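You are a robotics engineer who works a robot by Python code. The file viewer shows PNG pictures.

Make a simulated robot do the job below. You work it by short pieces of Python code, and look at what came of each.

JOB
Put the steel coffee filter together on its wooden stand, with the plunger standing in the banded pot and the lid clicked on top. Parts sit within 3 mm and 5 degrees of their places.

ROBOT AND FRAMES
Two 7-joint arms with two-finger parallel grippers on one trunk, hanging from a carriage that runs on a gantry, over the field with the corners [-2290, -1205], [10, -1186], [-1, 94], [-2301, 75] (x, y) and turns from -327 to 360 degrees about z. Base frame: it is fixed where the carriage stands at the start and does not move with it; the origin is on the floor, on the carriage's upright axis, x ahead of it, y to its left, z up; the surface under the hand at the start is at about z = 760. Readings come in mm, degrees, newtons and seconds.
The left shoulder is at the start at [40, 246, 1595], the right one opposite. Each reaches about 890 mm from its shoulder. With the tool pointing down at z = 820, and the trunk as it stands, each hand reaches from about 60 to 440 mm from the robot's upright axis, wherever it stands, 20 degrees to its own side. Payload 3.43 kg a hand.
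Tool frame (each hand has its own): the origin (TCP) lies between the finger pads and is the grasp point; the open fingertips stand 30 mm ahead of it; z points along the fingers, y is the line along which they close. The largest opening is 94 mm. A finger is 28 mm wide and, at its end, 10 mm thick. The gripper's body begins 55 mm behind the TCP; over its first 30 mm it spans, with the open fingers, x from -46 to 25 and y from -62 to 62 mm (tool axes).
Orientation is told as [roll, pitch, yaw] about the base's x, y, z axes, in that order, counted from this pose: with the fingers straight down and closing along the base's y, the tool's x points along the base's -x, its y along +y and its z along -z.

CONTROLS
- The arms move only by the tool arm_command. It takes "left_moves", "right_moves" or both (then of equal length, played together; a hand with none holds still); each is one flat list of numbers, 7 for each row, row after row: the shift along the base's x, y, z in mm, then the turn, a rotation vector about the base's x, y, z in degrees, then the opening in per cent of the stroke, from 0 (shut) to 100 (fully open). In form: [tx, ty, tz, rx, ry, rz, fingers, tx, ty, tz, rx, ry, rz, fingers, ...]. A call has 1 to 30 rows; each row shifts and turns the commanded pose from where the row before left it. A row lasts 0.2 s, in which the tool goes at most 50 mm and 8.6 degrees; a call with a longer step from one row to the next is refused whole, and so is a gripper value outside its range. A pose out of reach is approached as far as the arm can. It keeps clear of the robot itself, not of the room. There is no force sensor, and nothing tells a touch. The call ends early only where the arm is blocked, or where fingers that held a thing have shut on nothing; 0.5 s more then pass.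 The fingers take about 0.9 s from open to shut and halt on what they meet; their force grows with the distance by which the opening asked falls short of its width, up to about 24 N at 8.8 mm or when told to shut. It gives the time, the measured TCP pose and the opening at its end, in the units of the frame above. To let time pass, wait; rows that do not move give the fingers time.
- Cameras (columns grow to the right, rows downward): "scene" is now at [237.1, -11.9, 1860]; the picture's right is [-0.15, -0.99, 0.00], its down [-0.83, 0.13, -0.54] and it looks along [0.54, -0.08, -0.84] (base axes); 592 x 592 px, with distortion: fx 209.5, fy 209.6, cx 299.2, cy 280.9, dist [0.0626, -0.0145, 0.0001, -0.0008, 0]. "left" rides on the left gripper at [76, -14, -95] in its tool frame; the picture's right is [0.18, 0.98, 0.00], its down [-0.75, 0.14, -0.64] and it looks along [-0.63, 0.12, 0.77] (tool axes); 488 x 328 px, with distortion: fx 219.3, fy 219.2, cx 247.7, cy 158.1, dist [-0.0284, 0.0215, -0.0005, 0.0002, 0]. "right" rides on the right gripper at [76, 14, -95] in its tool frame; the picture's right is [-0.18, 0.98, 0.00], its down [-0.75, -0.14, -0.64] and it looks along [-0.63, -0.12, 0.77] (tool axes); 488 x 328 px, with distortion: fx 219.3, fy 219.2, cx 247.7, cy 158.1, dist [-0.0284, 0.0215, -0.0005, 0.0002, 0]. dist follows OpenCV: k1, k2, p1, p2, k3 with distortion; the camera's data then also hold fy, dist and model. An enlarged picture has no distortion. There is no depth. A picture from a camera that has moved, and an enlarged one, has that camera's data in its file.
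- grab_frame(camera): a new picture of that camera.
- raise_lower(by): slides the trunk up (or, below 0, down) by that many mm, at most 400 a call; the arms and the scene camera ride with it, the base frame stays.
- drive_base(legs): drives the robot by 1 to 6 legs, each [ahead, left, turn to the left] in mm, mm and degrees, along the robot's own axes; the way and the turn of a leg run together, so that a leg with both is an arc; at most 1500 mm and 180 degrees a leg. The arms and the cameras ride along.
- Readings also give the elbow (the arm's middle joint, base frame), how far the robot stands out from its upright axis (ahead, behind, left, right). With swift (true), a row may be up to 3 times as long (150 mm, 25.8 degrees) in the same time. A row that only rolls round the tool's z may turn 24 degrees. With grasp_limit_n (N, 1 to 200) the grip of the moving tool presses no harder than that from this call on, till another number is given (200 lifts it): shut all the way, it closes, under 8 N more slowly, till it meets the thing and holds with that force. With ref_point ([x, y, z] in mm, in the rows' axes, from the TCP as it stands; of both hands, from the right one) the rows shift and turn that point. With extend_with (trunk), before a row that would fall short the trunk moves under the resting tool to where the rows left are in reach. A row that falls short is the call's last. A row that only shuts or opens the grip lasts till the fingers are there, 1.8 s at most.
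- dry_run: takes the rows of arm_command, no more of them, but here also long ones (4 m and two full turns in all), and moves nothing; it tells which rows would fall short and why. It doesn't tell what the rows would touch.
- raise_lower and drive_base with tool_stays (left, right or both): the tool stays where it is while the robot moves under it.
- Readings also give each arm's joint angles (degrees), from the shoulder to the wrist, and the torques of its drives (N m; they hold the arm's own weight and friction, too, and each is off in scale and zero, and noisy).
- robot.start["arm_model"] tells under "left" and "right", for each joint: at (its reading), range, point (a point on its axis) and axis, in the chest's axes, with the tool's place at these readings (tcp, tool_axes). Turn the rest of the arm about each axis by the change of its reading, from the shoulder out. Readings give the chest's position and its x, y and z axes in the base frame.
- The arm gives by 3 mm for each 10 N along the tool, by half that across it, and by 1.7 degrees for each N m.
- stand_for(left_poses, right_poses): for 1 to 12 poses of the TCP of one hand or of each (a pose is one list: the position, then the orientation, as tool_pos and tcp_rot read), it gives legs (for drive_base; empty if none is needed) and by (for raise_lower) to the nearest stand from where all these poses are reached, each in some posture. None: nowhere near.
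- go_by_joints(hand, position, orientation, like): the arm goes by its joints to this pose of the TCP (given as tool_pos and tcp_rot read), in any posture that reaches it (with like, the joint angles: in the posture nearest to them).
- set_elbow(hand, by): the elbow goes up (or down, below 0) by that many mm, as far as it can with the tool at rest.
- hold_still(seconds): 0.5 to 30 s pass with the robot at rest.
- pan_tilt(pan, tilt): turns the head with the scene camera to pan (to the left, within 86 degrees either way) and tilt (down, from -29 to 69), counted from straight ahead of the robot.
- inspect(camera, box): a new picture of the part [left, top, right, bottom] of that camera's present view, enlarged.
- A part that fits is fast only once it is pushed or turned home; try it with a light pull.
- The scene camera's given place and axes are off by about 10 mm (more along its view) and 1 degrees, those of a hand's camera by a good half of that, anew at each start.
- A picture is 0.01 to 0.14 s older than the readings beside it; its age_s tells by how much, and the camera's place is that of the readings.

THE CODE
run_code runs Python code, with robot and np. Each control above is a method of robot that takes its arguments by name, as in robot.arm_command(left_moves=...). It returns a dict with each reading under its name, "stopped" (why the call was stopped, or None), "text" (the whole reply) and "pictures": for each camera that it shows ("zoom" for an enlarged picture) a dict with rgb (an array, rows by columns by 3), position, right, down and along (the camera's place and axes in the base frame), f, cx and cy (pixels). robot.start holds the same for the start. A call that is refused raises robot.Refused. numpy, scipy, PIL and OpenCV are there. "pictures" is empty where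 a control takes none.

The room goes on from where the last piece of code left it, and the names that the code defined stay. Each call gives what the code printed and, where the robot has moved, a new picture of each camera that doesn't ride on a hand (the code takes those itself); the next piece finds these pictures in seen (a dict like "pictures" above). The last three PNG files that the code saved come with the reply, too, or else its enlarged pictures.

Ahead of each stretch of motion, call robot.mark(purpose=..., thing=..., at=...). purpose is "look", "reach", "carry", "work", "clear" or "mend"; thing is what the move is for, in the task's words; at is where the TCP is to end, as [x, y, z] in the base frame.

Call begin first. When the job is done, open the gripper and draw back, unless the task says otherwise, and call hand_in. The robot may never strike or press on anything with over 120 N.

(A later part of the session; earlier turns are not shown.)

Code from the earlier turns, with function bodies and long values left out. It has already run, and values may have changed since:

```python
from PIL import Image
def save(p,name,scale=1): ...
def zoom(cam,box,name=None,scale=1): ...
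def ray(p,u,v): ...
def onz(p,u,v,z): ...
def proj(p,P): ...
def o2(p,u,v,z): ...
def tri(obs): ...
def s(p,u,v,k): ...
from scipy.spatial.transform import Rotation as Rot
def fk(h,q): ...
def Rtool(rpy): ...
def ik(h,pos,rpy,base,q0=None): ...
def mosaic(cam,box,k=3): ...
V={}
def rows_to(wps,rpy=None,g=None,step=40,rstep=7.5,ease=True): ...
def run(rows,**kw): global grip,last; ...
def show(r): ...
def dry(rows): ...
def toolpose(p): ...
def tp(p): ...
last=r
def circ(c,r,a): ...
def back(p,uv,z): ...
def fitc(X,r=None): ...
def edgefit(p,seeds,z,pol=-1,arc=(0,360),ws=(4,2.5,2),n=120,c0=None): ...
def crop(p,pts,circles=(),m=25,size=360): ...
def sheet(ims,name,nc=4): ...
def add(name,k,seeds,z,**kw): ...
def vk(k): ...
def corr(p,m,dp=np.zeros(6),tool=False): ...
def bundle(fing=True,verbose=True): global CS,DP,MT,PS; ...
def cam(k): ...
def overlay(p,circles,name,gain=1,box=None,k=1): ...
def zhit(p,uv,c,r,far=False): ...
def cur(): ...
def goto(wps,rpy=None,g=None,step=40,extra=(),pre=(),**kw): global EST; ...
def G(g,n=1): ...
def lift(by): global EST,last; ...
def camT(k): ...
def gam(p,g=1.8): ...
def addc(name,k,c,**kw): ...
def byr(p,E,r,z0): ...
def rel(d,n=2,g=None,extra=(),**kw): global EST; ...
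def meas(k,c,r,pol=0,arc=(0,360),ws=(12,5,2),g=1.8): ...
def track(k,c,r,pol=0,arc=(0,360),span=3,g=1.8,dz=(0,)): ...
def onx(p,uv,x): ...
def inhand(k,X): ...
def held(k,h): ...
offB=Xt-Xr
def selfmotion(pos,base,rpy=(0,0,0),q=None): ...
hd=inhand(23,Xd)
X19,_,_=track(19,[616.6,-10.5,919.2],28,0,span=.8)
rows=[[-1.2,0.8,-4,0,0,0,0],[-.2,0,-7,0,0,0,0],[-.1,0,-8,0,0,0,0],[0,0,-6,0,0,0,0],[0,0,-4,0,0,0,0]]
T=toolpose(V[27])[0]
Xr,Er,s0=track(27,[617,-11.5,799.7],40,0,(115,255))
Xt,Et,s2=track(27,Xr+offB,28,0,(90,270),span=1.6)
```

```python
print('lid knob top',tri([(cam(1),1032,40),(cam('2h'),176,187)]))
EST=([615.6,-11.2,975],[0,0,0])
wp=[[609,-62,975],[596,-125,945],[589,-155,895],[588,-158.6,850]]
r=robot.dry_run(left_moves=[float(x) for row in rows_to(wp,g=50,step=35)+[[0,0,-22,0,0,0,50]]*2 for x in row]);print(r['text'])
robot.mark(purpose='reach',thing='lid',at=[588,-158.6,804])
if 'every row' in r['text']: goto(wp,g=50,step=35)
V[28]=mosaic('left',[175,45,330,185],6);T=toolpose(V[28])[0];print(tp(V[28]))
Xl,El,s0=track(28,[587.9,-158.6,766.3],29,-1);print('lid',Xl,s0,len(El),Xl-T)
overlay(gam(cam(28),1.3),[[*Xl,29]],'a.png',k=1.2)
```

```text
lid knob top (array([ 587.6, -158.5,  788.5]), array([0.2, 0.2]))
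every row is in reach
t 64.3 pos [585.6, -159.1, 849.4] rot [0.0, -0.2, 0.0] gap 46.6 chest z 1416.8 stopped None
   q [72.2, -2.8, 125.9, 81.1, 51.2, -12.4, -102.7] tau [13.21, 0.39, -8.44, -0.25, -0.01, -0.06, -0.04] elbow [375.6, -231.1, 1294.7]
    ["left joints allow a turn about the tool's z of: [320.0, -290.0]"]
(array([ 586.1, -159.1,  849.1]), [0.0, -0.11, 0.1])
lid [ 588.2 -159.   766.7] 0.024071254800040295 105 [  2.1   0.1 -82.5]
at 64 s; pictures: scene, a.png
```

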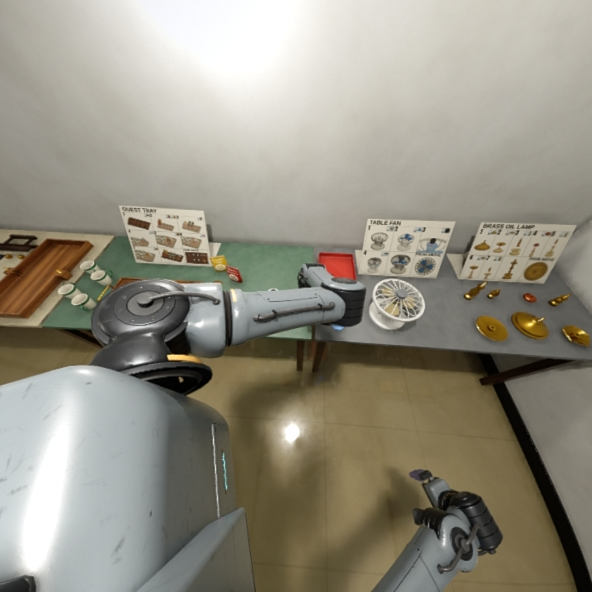

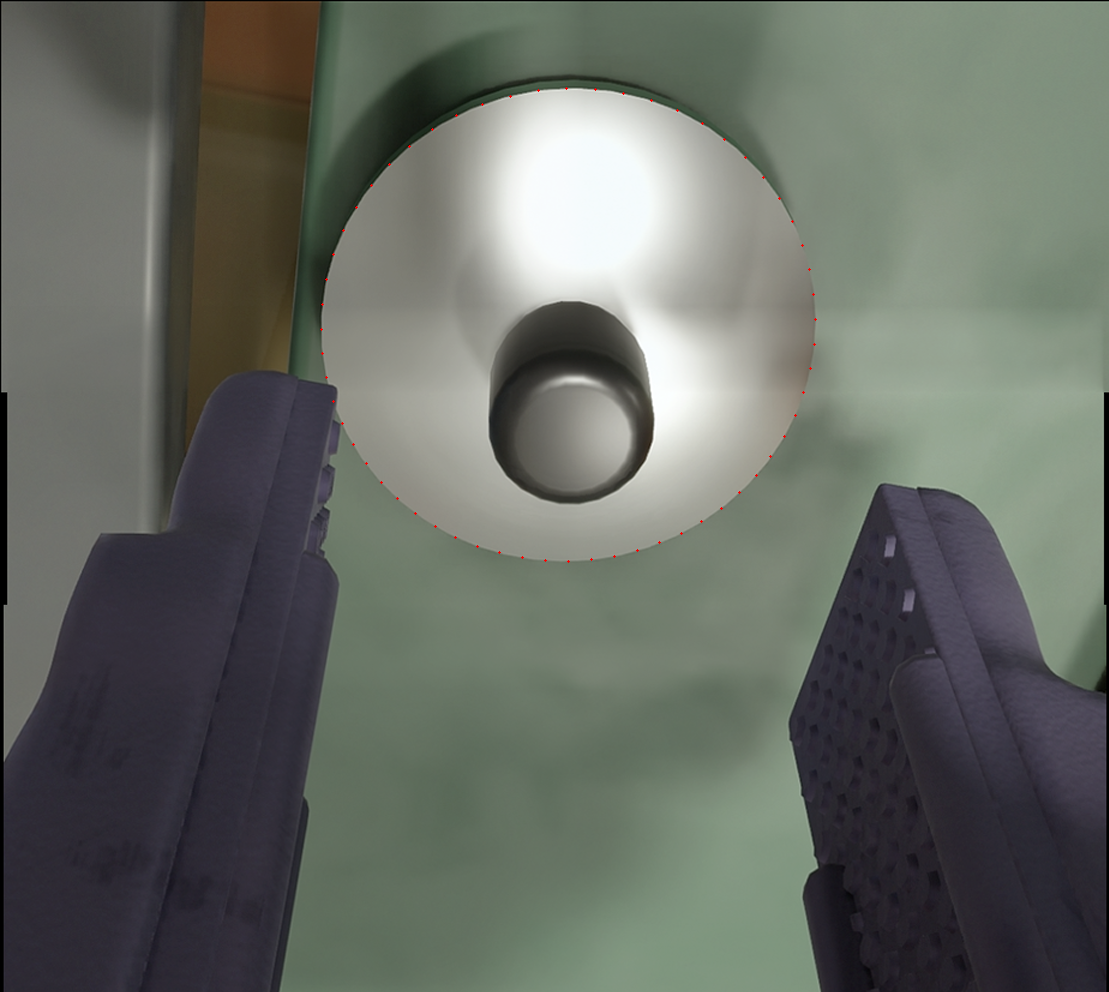

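```python
p=cam(28)
kx=fitc(back(p,np.array([(489,425),(654,420),(570,504),(512,480),(632,478)])/1.2,Xl[2]+20.5))[0];print('knob',kx)
zf=zhit(p,(570/1.2,301/1.2),Xl,kx[2]);print('knob foot',zf,'flange bottom',zhit(p,(570/1.2,79.5/1.2),Xl,29))
zt=zf+1.8+30
d=np.r_[Xl[:2],zt]-T;print(d)
if 770<zf<779:
    run([[d[0]*.4,d[1]*.4,d[2]*.25,0,0,0,36],[d[0]*.6,d[1]*.6,d[2]*.35,0,0,0,36],[0,0,d[2]*.27,0,0,0,36],[0,0,d[2]*.13,0,0,0,36]])
V[29]=mosaic('left',[175,60,330,195],6);T=toolpose(V[29])[0];print(tp(V[29]))
Xl2,El,s0=track(29,Xl,29,-1,(110,245));print('lid',Xl2,s0,len(El),Xl2-T)
overlay(gam(cam(29),1.3),[[*Xl2,29],[*(Xl2+[0,0,20.5]),kx[2]]],'a.png',k=1.2)
```

```text
knob [ 588.3 -158.8    8.9]
knob foot 774.3 flange bottom 763.7
[  2.1   0.1 -43. ]
t 65.7 pos [591.2, -158.0, 804.1] rot [0.0, -0.2, 0.0] gap 33.6 chest z 1416.3 stopped None
   q [65.2, -0.5, 125.0, 70.7, 49.4, -12.8, -96.1] tau [12.19, 1.09, -7.77, -0.18, -0.03, -0.07, -0.02] elbow [379.8, -209.6, 1259.3]
    ["left joints allow a turn about the tool's z of: [320.0, -280.0]"]
(array([ 591.6, -158.7,  805.9]), [-0.07, -0.09, 0.22])
lid [ 587.3 -158.1  767.8] 0.02116543074073848 101 [ -4.3   0.6 -38.1]
at 66 s; pictures: scene, a.png
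```

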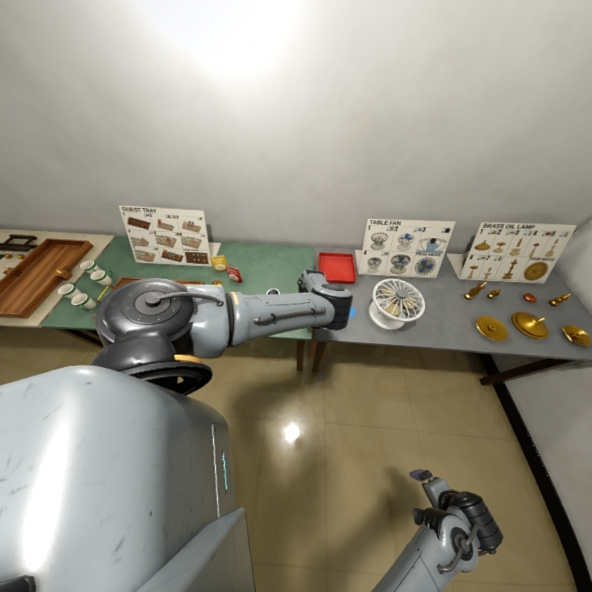

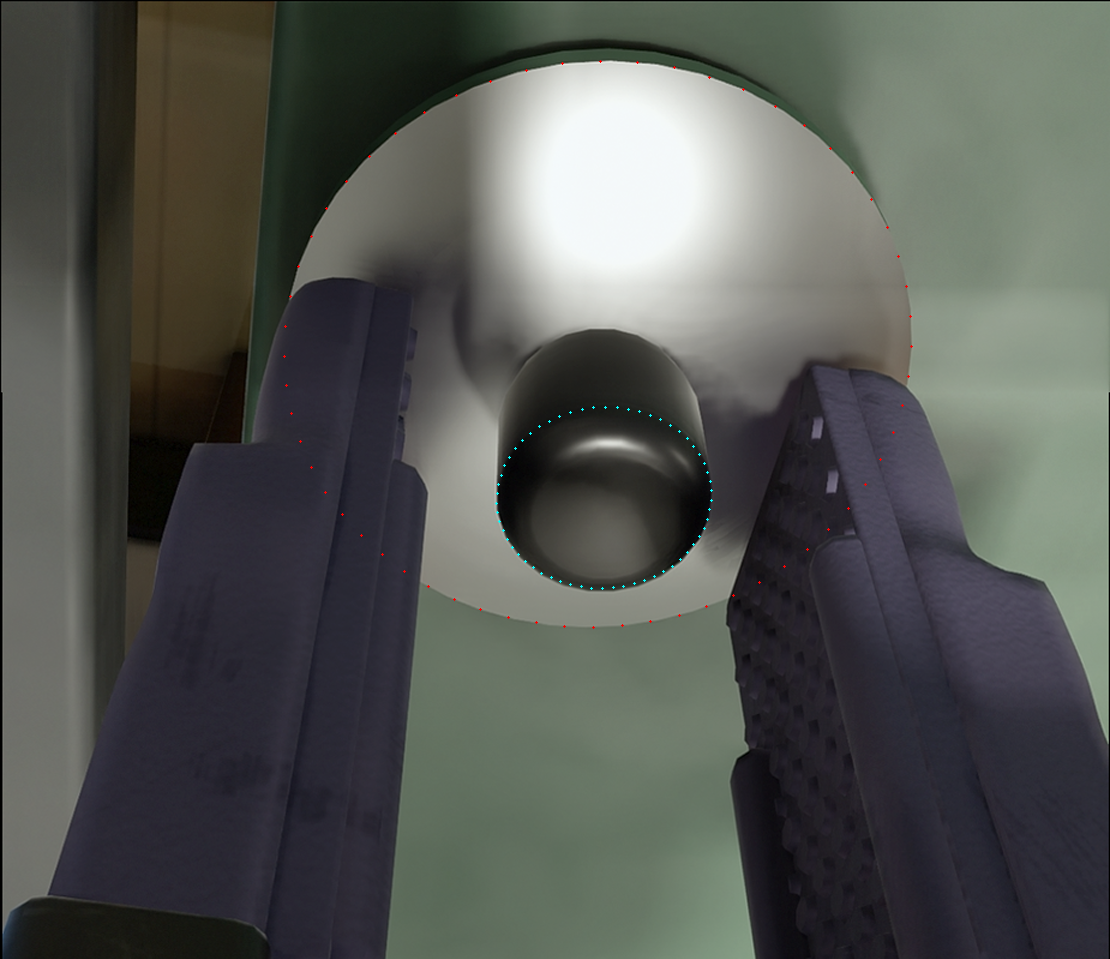

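```python
run([[-1.8,0.3,0.6,0,0,0,30],[-1.7,0.2,0.3,0,0,0,27]]+G(0))
EST=(np.array(last['left_tool_pos']),[0,-0.15,0.1])
wp=[[588,-158,840],[592,-140,925],[601,-95,972],[611,-45,982],[616.6,-10.8,979]]
r=robot.dry_run(left_moves=[float(x) for row in rows_to(wp,[0,0,0],step=33) for x in row]);print(r['text'])
if 14<last['left_finger_gap']<20 and 'every row' in r['text']:
    robot.mark(purpose='carry',thing='lid',at=[616.8,-10.8,962])
    goto(wp,[0,0,0],step=33)
V[30]=mosaic('left',[185,0,315,190],6);T=toolpose(V[30])[0];print(tp(V[30]))
Xr,Er,s0=track(30,[616.7,-11.5,799.7],40,0,(115,255));print('ring',Xr,s0,len(Er))
Xt,Et,s2=track(30,Xr+offB,28,0,(120,250),span=.8);print('rim',Xt,s2,len(Et),Xt-Xr)
Xl,El,s0=track(30,T+[0,0,-39],29,0,(110,245),dz=(-1,0,1));print('lid',Xl,s0,len(El),Xl-T,'offset',Xr+offB-Xl)
overlay(gam(cam(30),1.3),[[*Xl,29],[*Xt,28],[*Xr,40],[*(Xl+[0,0,20.5]),kx[2]]],'a.png',k=1.2)
```

```text
t 66.9 pos [586.4, -156.6, 804.2] rot [0.0, -0.2, 0.0] gap 16.6 chest z 1416.3 stopped None
   q [65.3, -1.2, 125.1, 71.7, 49.2, -13.4, -96.3] tau [12.18, 1.9, -8.32, -0.23, 0.14, -0.06, 0.13] elbow [376.7, -209.5, 1258.0]
    ["left joints allow a turn about the tool's z of: [320.0, -280.0]"]
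every row is in reach
t 69.4 pos [615.2, -9.8, 983.3] rot [0.0, -0.2, 0.0] gap 16.5 chest z 1416.5 stopped None
   q [80.4, 8.0, 114.0, 105.2, 70.4, -15.1, -135.5] tau [10.54, -0.06, -9.56, 0.2, -0.11, -0.06, 0.08] elbow [438.1, -213.8, 1347.4]
    ["left joints allow a turn about the tool's z of: [40.0, -340.0]"]
(array([615.4, -10.2, 982.4]), [-0.02, -0.17, 0.09])
ring [616.3 -11.4 799.4] 0.023308022179363456 119
rim [616.3 -10.6 919.6] 0.03195659098371121 111 [  0.    0.8 120.2]
lid [615.7 -10.  944.1] 0.023962361019914356 119 [  0.4   0.2 -38.3] offset [  0.6  -0.7 -24.7]
at 69 s; pictures: scene, a.png
```

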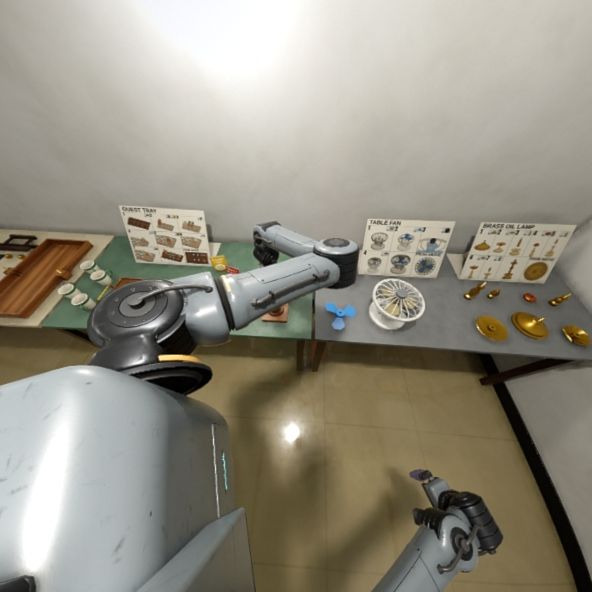

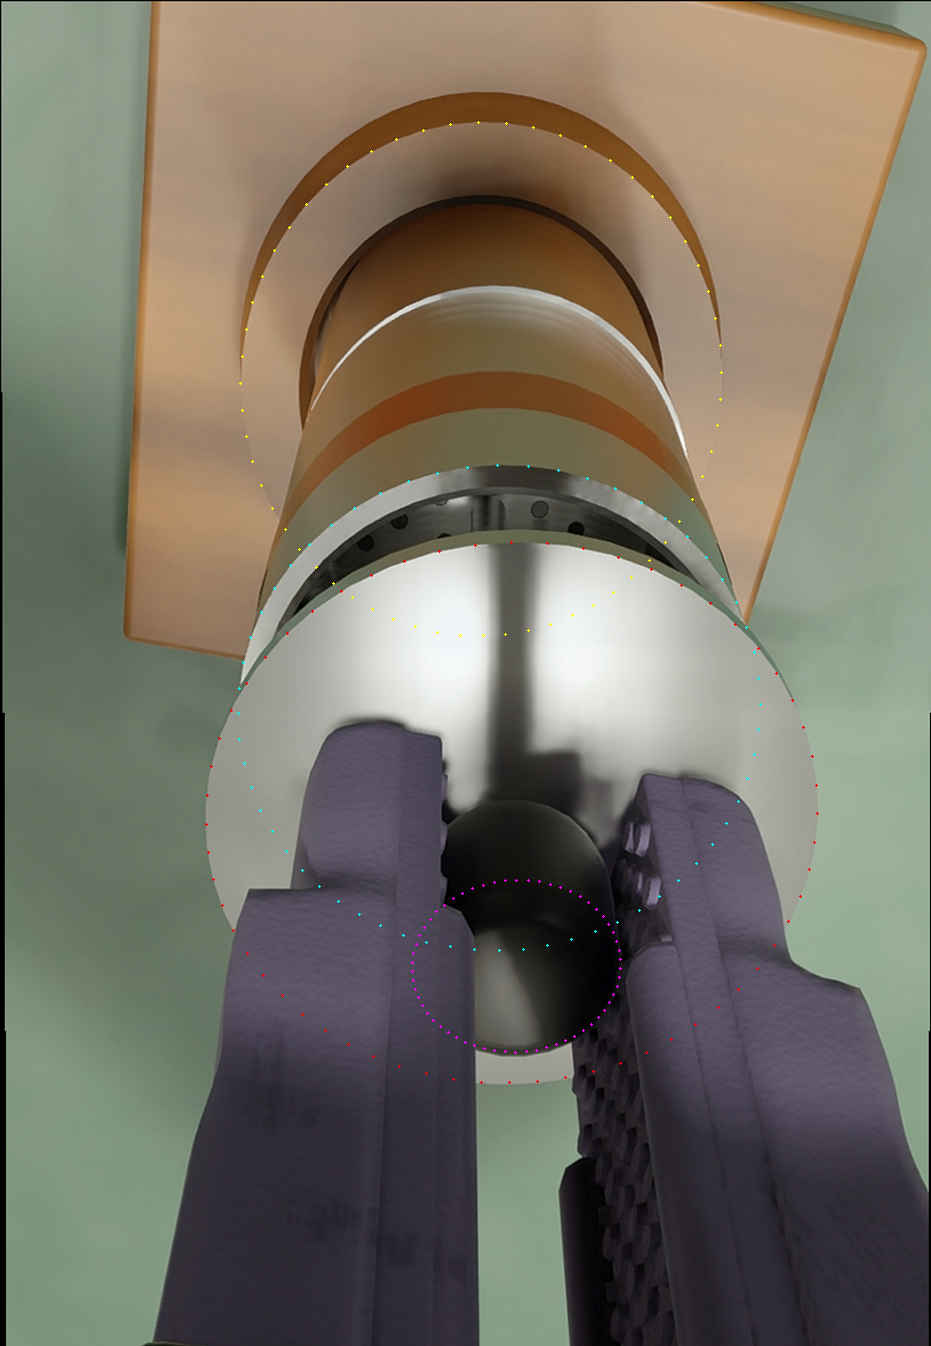

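```python
hl=inhand(30,Xl)
def lidcheck(k,name='a.png'):
    V[k]=mosaic('left',[185,0,315,190],6);T=toolpose(V[k])[0]
    Xr,Er,s0=track(k,[616.6,-11.4,799.7],40,0,(115,255))
    Xl,El,s1=meas(k,held(k,hl),29,-1,(110,245),ws=(6,3,2))
    print(tp(V[k]),'ring',Xr,round(s0,2),len(Er),'lid-ring',Xl-Xr,round(s1,2),len(El),'slip',Xl-held(k,hl))
    overlay(gam(cam(k),1.3),[[*Xl,29],[*(Xr+offB),28],[*Xr,40]],name);return Xr,Xl
run([[0,-0.4,-5,0,0,0,0],[0,-.1,-5,0,0,0,0],[0,0,-3,0,0,0,0]])
Xr,Xl=lidcheck(31);print('offset',Xr+offB-Xl)
```

```text
t 70.4 pos [616.8, -10.1, 967.6] rot [0.0, -0.2, 0.0] gap 16.6 chest z 1416.5 stopped None
   q [78.8, 8.3, 115.4, 103.1, 69.1, -16.2, -133.8] tau [10.81, 1.23, -10.07, 0.09, 0.02, 0.06, 0.06] elbow [439.1, -208.8, 1337.8]
    ["left joints allow a turn about the tool's z of: [40.0, -330.0]"]
(array([616.7, -11.1, 967.7]), [0.17, -0.12, 0.14]) ring [616.4 -11.  799.8] 0.03 120 lid-ring [  0.6   0.2 129.7] 0.02 97 slip [-0.  -0.   0.1]
offset [-0.5  0.6 -9.6]
at 70 s; pictures: scene, a.png
```

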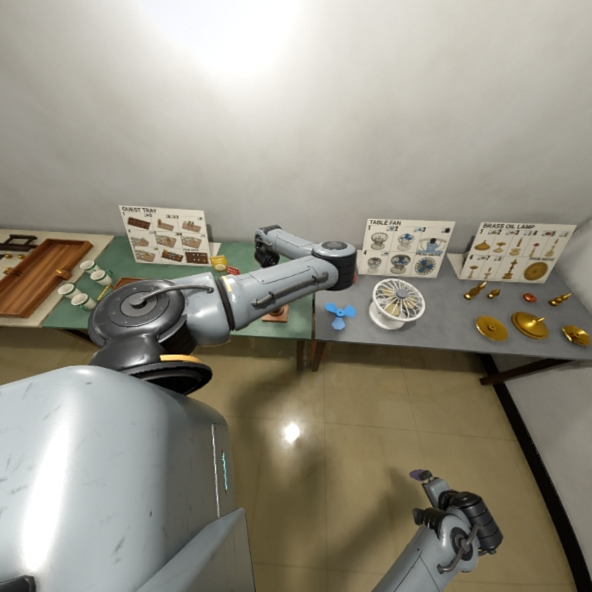

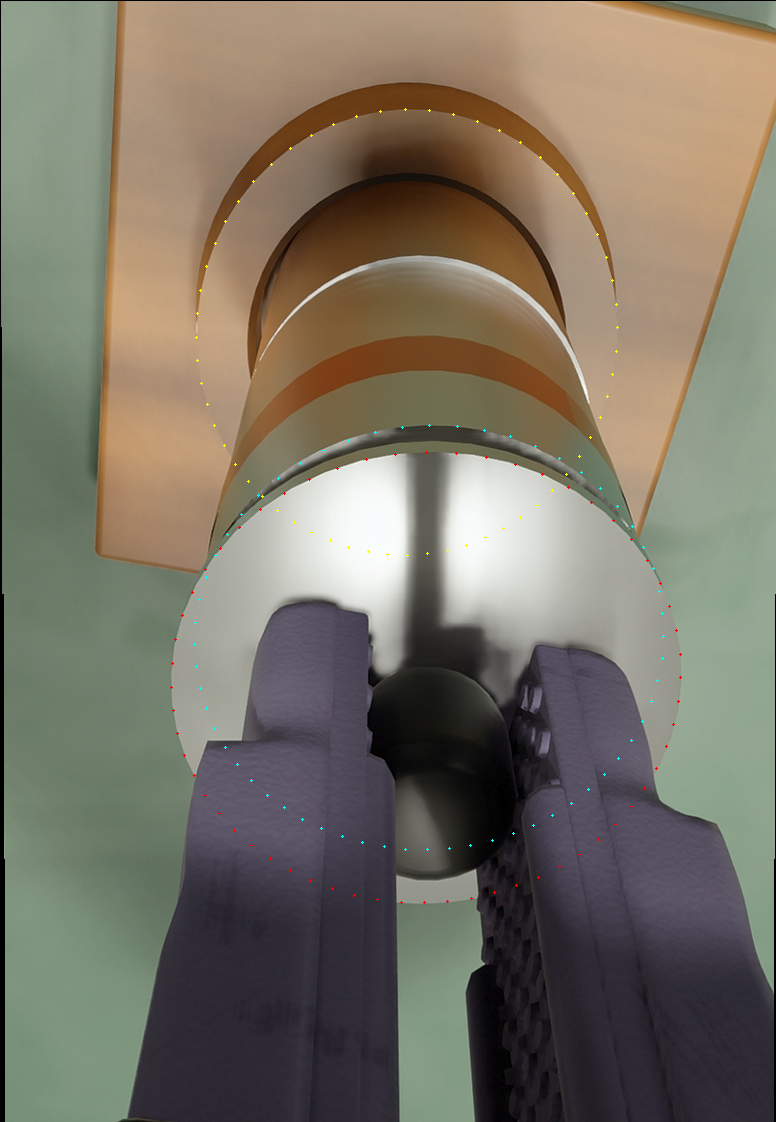

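```python
tau0=np.array(last['left_joint torques'])
def force(r,tau0):
    q=np.array(r['left_joint angles']);p0=fk('left',q)[0]
    J=np.stack([(fk('left',q+np.eye(7)[i]*.1)[0]-p0)/np.radians(.1)/1000 for i in range(7)],1)
    F=np.linalg.lstsq(J.T,np.array(r['left_joint torques'])-tau0,rcond=None)[0]
    return Rot.from_euler('z',-67.1,degrees=True).apply(F)
robot.mark(purpose='work',thing='lid',at=[616.6,-10.6,960])
run([[-.4,.4,-3,0,0,0,0],[-.1,.1,-3.6,0,0,0,0],[-.3,.3,-3,0,0,0,0],[-.3,.3,-2.5,0,0,0,0],[-.2,.2,-2,0,0,0,0]]+G(0))
print('force',force(last,tau0))
Xr,Xl=lidcheck(32)
```

```text
t 71.6 pos [617.2, -10.8, 961.3] rot [-0.2, -0.1, 0.1] gap 16.6 chest z 1416.1 stopped None
   q [77.9, 8.6, 116.2, 102.2, 68.6, -16.8, -133.2] tau [8.85, 1.09, -5.92, -0.48, -0.82, -0.1, 0.0] elbow [439.5, -209.0, 1332.7]
    ["left joints allow a turn about the tool's z of: [40.0, -330.0]"]
force [  0.3   0.3 -12.7]
(array([616. ,  -9.8, 960.9]), [-0.18, -0.03, 0.22]) ring [615.  -11.1 800.2] 0.03 119 lid-ring [  1.2   1.4 122.7] 0.02 97 slip [-0.1 -0.   0.3]
at 72 s; pictures: scene, a.png
```

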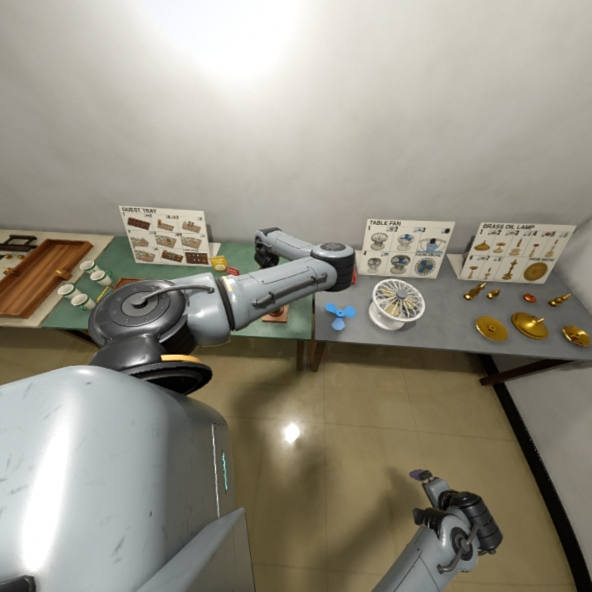

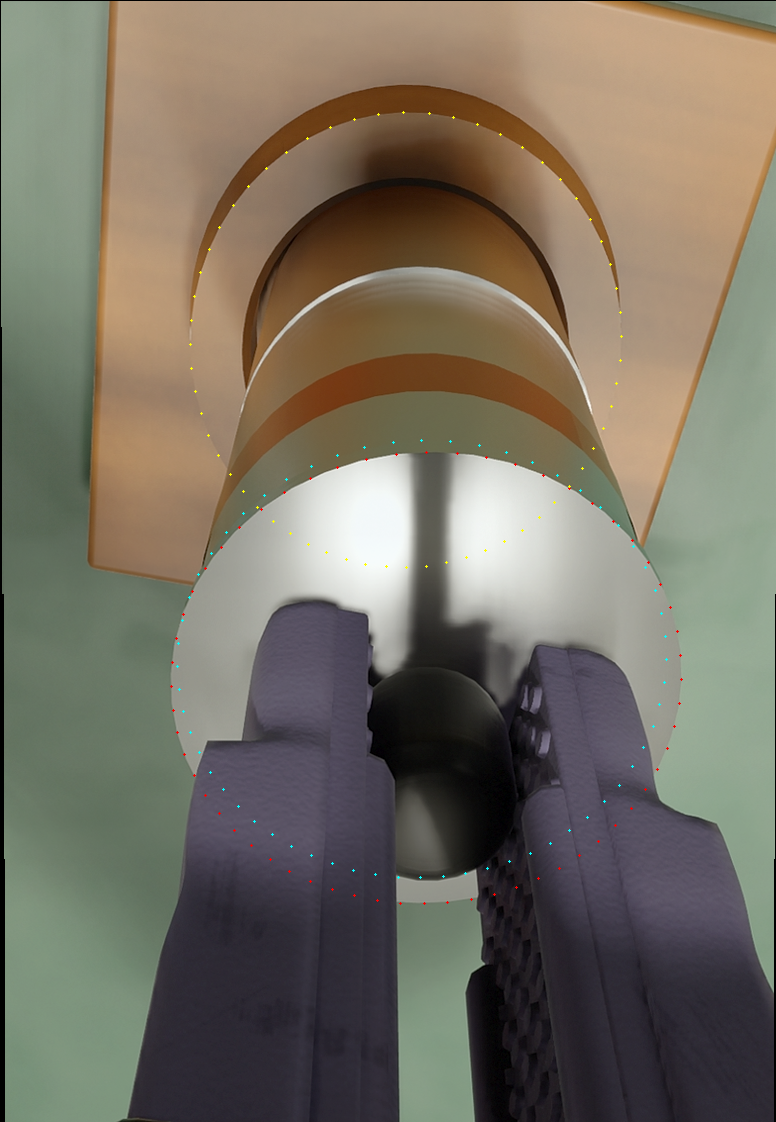

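```python
run([[-.2,0,-3.5,0,0,0,0],[-.2,0,-3,0,0,0,0]]+G(0));print('force',force(last,tau0))
Xr,Xl=lidcheck(33,'b.png')
run([[0.3,-0.3,5,0,0,0,0],[0.3,-0.4,6,0,0,0,0],[0,-.2,4,0,0,0,0],[0,0,2,0,0,0,0]]);print('force',force(last,tau0))
Xr,Xl=lidcheck(34,'a.png')
```

```text
t 72.3 pos [617.2, -9.6, 960.6] rot [0.0, -0.2, 0.2] gap 16.6 chest z 1416.0 stopped None
   q [77.8, 8.5, 116.2, 102.1, 68.5, -16.9, -132.9] tau [6.92, -0.25, -1.94, -2.07, -1.32, -0.32, 0.17] elbow [439.5, -209.0, 1332.7]
    ["left joints allow a turn about the tool's z of: [40.0, -330.0]"]
force [  1.4  -1.  -26.9]
(array([618.2, -10.1, 960.2]), [-0.0, -0.32, 0.24]) ring [616.8 -11.4 799.5] 0.03 120 lid-ring [  1.6   1.5 123.1] 0.03 97 slip [-0.2 -0.1  0.6]
t 73.5 pos [616.6, -11.2, 964.0] rot [0.0, 0.3, 0.1] gap 16.6 chest z 1415.6 stopped None
   q [78.3, 8.4, 115.5, 102.3, 69.3, -16.1, -133.1] tau [10.81, 0.79, -10.68, 0.42, 0.05, 0.01, 0.06] elbow [436.5, -207.8, 1333.7]
    ["left joints allow a turn about the tool's z of: [40.0, -330.0]"]
force [-0.5  0.   1.8]
(array([617.4, -12.1, 963.2]), [-0.09, 0.29, 0.24]) ring [613.9 -13.1 795.5] 0.02 120 lid-ring [  3.4   1.1 130.2] 0.03 95 slip [-0.1 -0.1  0.8]
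at 74 s; pictures: scene, b.png, a.png
```

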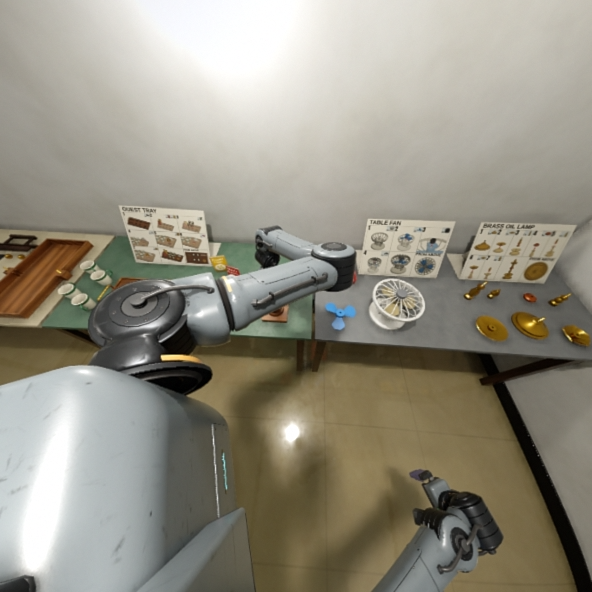

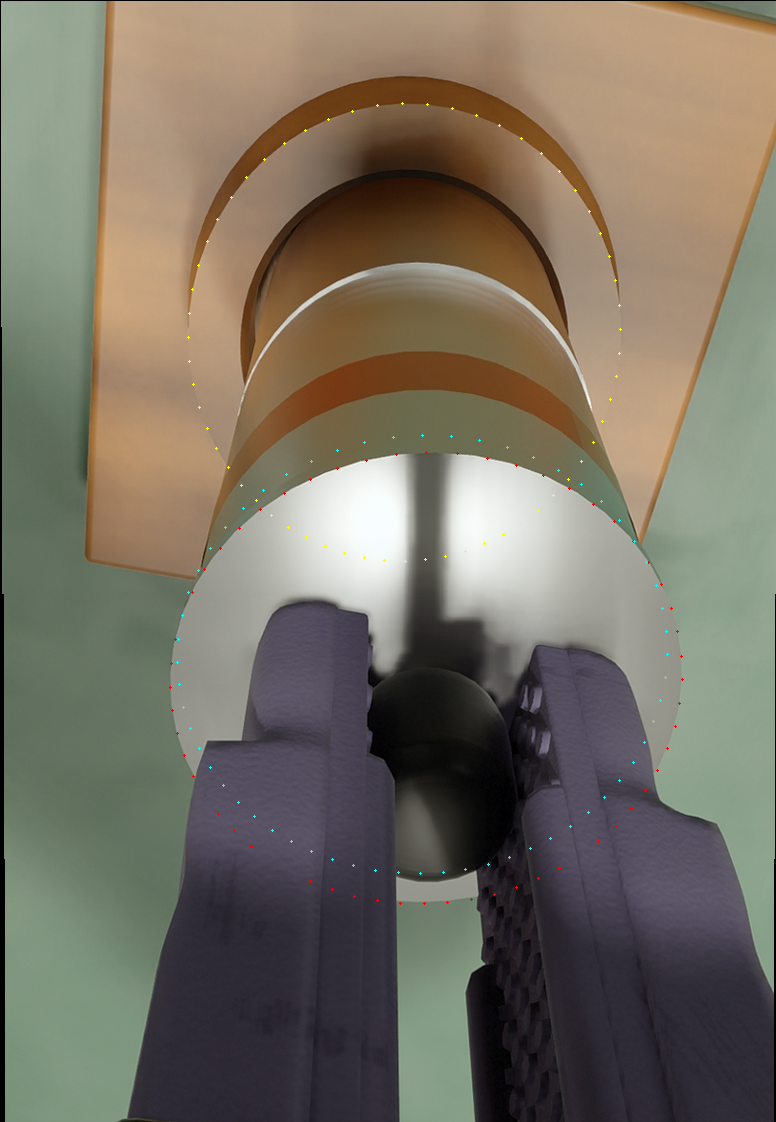

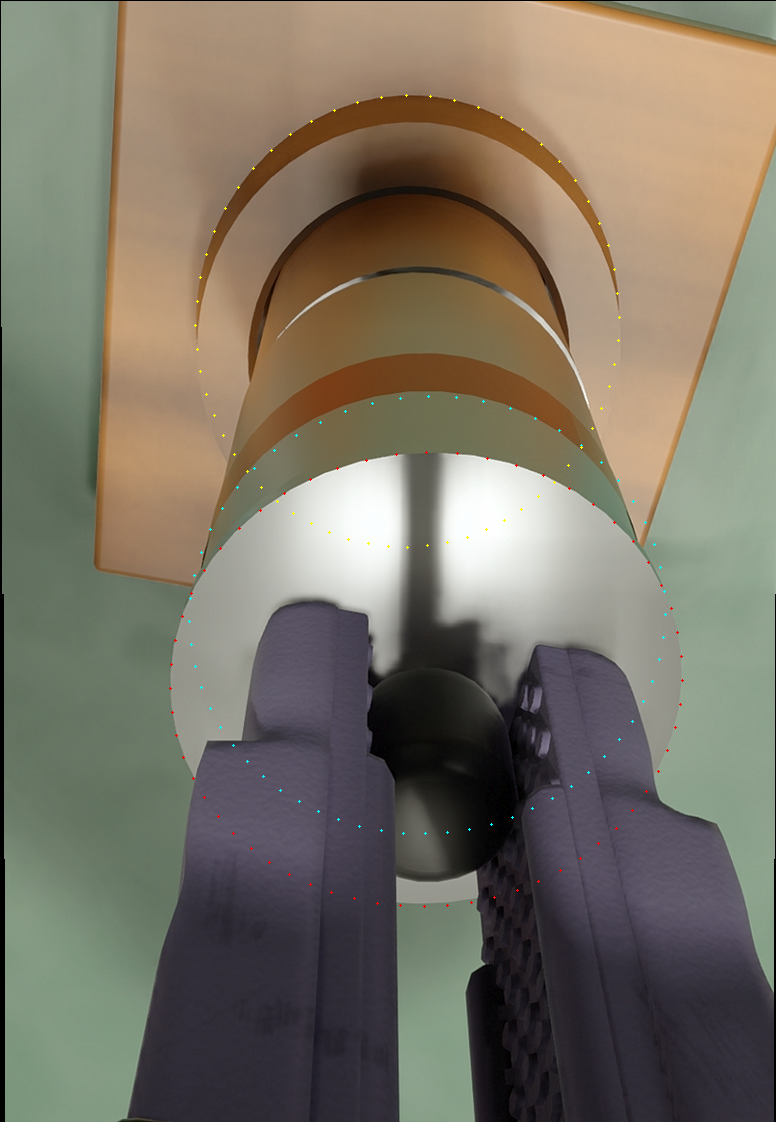

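```python
def ringat(k,guess):
    best=None
    for dx in (-1.2,0,1.2):
        try: X,E,sd=track(k,np.array(guess)+[dx,0,0],40,-1,(115,255),span=1.2)
        except Exception: continue
        if best is None or len(E)>len(best[1]): best=(X,E,sd)
    return best
for k,seeds in [(31,[(424,371),(300,412),(550,414)]),(32,[(424,391),(300,430),(550,432)]),(33,[(424,390),(300,429),(550,431)]),(34,[(424,391),(300,430),(550,432)])]:
    p=gam(cam(k));Xr,_,_=ringat(k,[616.3,-11.4,799.7]);Xl=meas(k,held(k,hl),29,-1,(110,245),ws=(6,3,2))[0]
    zb=zhit(p,seeds[0],Xl,28.2)
    Xb,E,sd=track(k,[Xl[0],Xl[1],zb],28.2,0,(120,245),span=1.2)
    print(k,'lid-ring',Xl-Xr,'band-ring',Xb-Xr,'lid-band',Xl-Xb,len(E),round(sd,2))
Image.fromarray(np.hstack([gam(V[k],1.3)['rgb'][150:620,180:660] for k in (31,32,34)])).save('a.png')
```

```text
31 lid-ring [  0.6   0.2 129.7] band-ring [  0.3   0.4 101.9] lid-band [ 0.3 -0.2 27.8] 115 0.02
32 lid-ring [  1.2   1.4 122.7] band-ring [  1.    1.3 101.9] lid-band [ 0.2  0.1 20.8] 115 0.02
33 lid-ring [  1.6   1.5 123.1] band-ring [  1.4   1.4 102.1] lid-band [ 0.2  0.1 20.9] 114 0.02
34 lid-ring [  0.1   0.2 126.8] band-ring [ -0.2   0.1 105.9] lid-band [ 0.3  0.1 20.9] 114 0.02
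at 74 s; pictures: a.png
```

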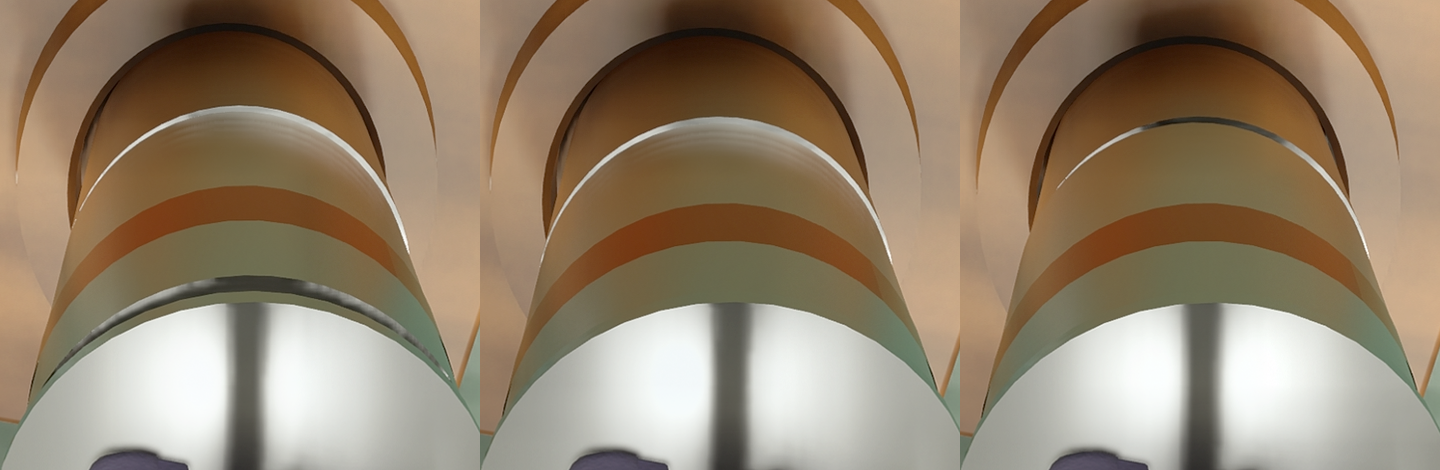

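```python
run([[-.2,0,-2.4,0,0,0,0],[-.1,0,-2,0,0,0,0]]);print('force',force(last,tau0))
def final(k,guess,name='a.png',box=[185,0,315,190]):
    V[k]=mosaic('left',box,6)
    Xr,Er,s0=ringat(k,[616.3,-11.4,799.7]);Xl,El,s1=track(k,Xr+guess,29,-1,(100,260),span=2.4,dz=(-1,0,1))
    Xb,E,sd=track(k,Xl+[-.2,0,-20.9],28.2,0,(120,245),span=.8)
    print(tp(V[k]),'ring',Xr,len(Er),'lid-ring',Xl-Xr,len(El),'band-ring',Xb-Xr,'lid-band',Xl-Xb)
    overlay(gam(cam(k),1.3),[[*Xl,29],[*Xb,28.2],[*Xr,40],[*(Xr+[0,0,50]),28]],name);return Xl-Xr
d=final(35,[0,0,123])
```

```text
t 74.2 pos [616.7, -12.3, 960.5] rot [0.1, 0.3, 0.1] gap 16.6 chest z 1415.8 stopped None
   q [77.9, 8.4, 115.9, 101.8, 68.9, -16.4, -132.7] tau [10.17, 1.44, -9.44, 0.12, -0.04, -0.02, 0.21] elbow [439.1, -206.1, 1336.0]
    ["left joints allow a turn about the tool's z of: [40.0, -330.0]"]
force [ 0.   0.5 -2.3]
(array([617.1, -11.9, 960.5]), [0.07, 0.2, 0.21]) ring [616.9 -11.3 799.6] 118 lid-ring [  0.2  -0.4 123.2] 93 band-ring [ -0.1  -0.5 102.4] lid-band [ 0.2  0.  20.8]
at 74 s; pictures: scene, a.png
```

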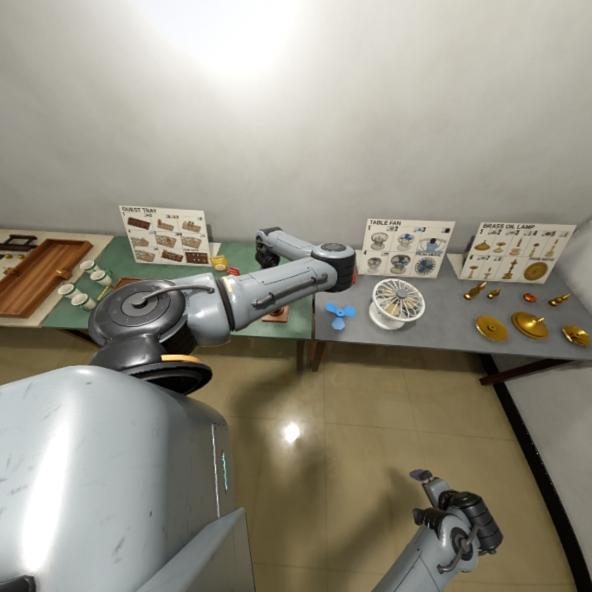

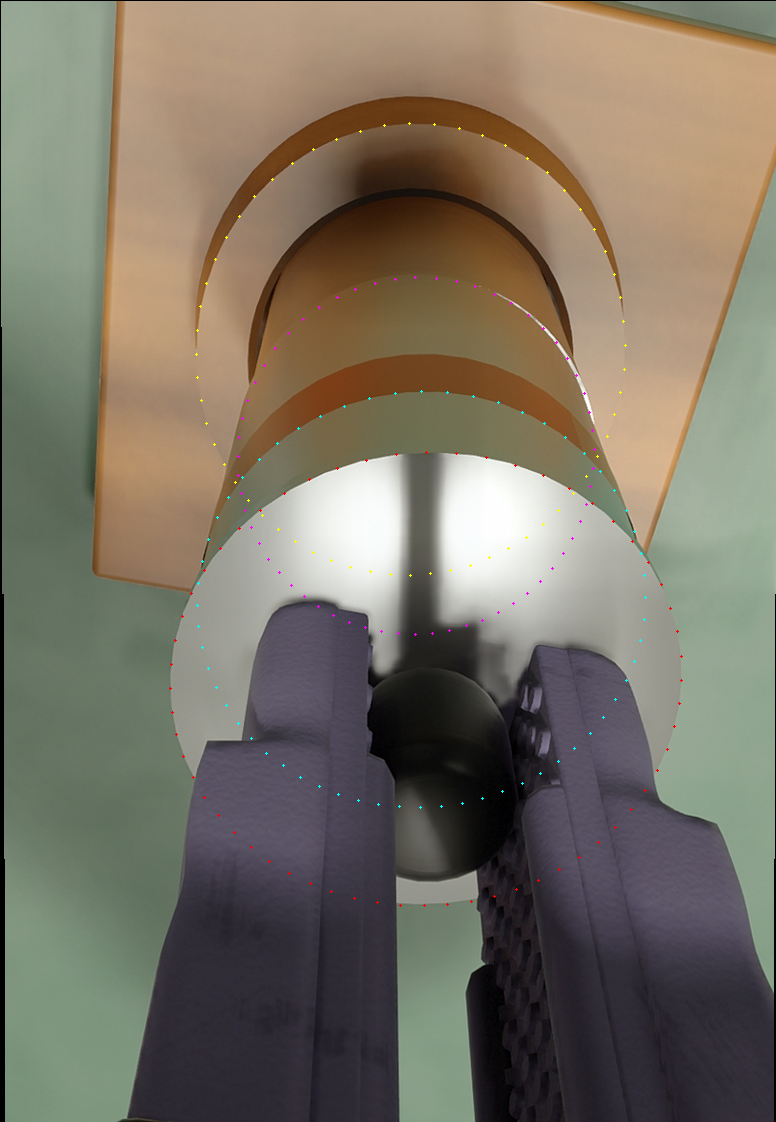

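```python
robot.mark(purpose='clear',thing='lid',at=[580,-12,1075])
rows=G(42)+[[0,0,12,0,0,0,100],[0,0,26,0,0,0,100],[-10,0,32,0,0,0,100],[-17,0,30,0,0,0,100],[-10,0,15,0,0,0,100]]
dry(rows);run(rows)
d=final(36,[0.2,-0.4,123],box=[190,0,310,130])
z=zoom('scene',[215,255,325,345],'b.png',1.5)
V[37]=mosaic('left',[0,0,488,215],3);save(V[37],'c.png')
print(proj(cam(37),[[806.7,266,871],[782.8,194.9,874.4],PS['gk']]))
```

```text
every row is in reach
t 76.3 pos [577.2, -11.3, 1074.7] rot [0.0, 0.2, 0.1] gap 93.4 chest z 1416.0 stopped None
   q [95.7, 4.1, 108.6, 122.6, 71.0, -5.1, -147.7] tau [10.24, -1.52, -8.99, -1.02, 0.13, 0.1, 0.1] elbow [421.2, -227.5, 1437.6]
    ["left joints allow a turn about the tool's z of: [20.0, -330.0]"]
(array([ 578.4,  -10.9, 1075.6]), [0.05, 0.16, 0.1]) ring [617.5 -10.6 799.3] 120 lid-ring [ -0.5  -0.6 122.2] 105 band-ring [ -0.8  -0.6 101.8] lid-band [ 0.2  0.  20.4]
[[1076.   584.4]
 [ 996.9  551.5]
 [1141.   456.2]]
at 76 s; pictures: scene, a.png, b.png, c.png
```

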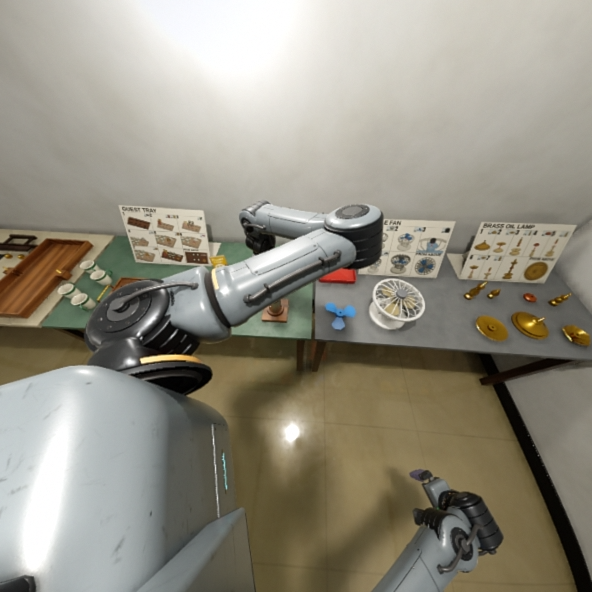

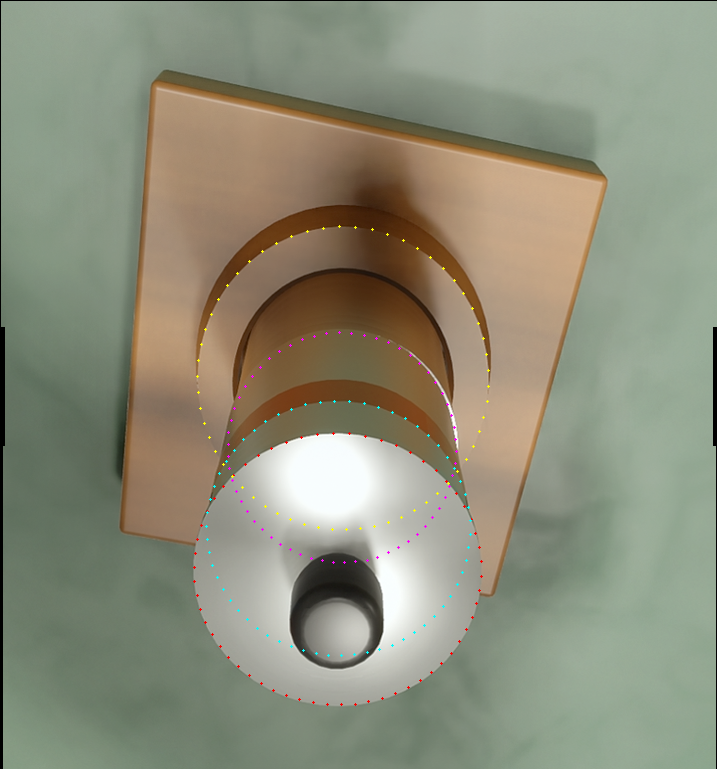

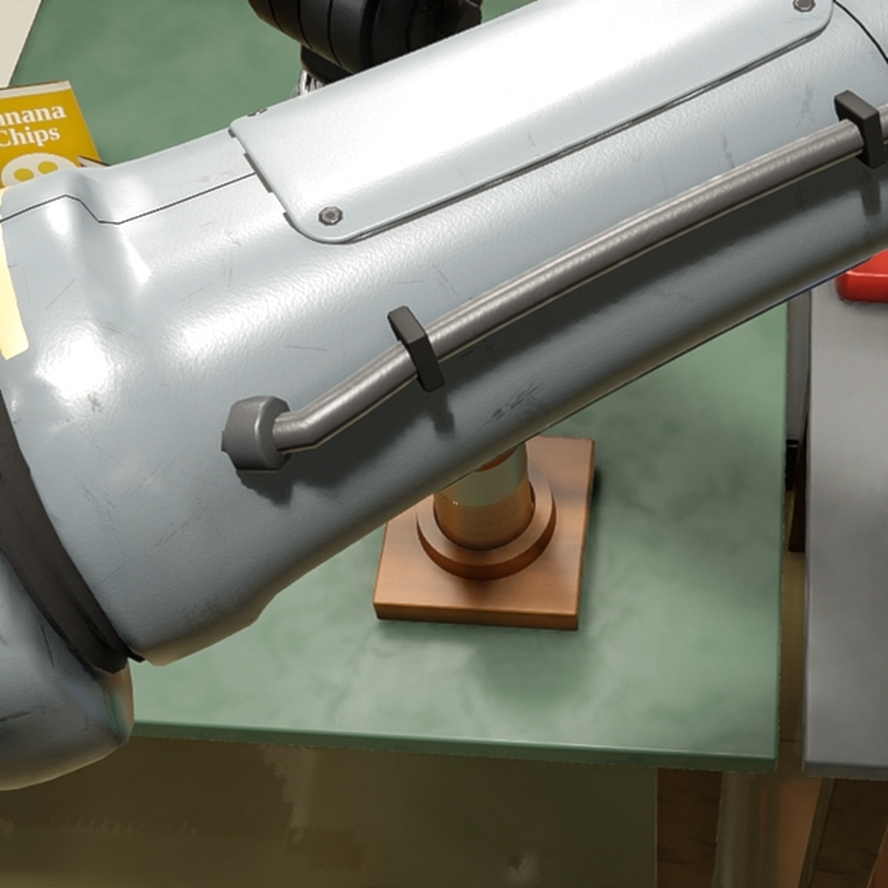

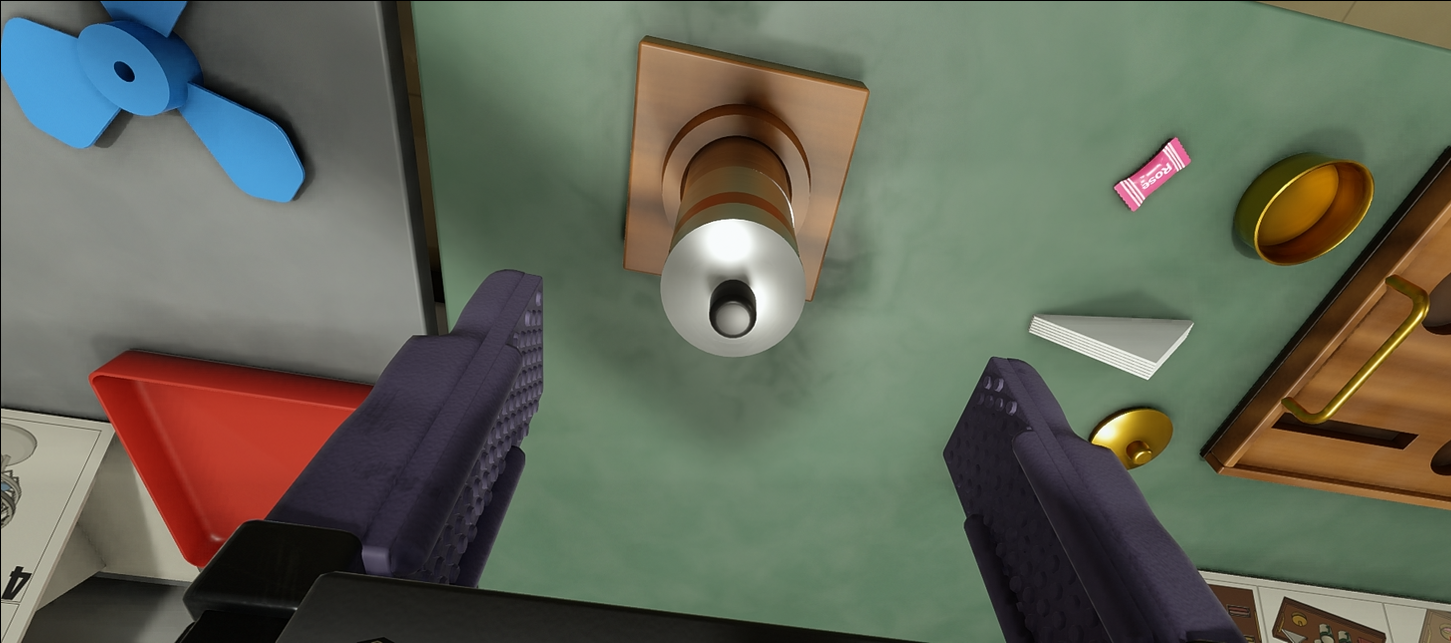

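Request:
hand_in()

```text
Handed in.
```

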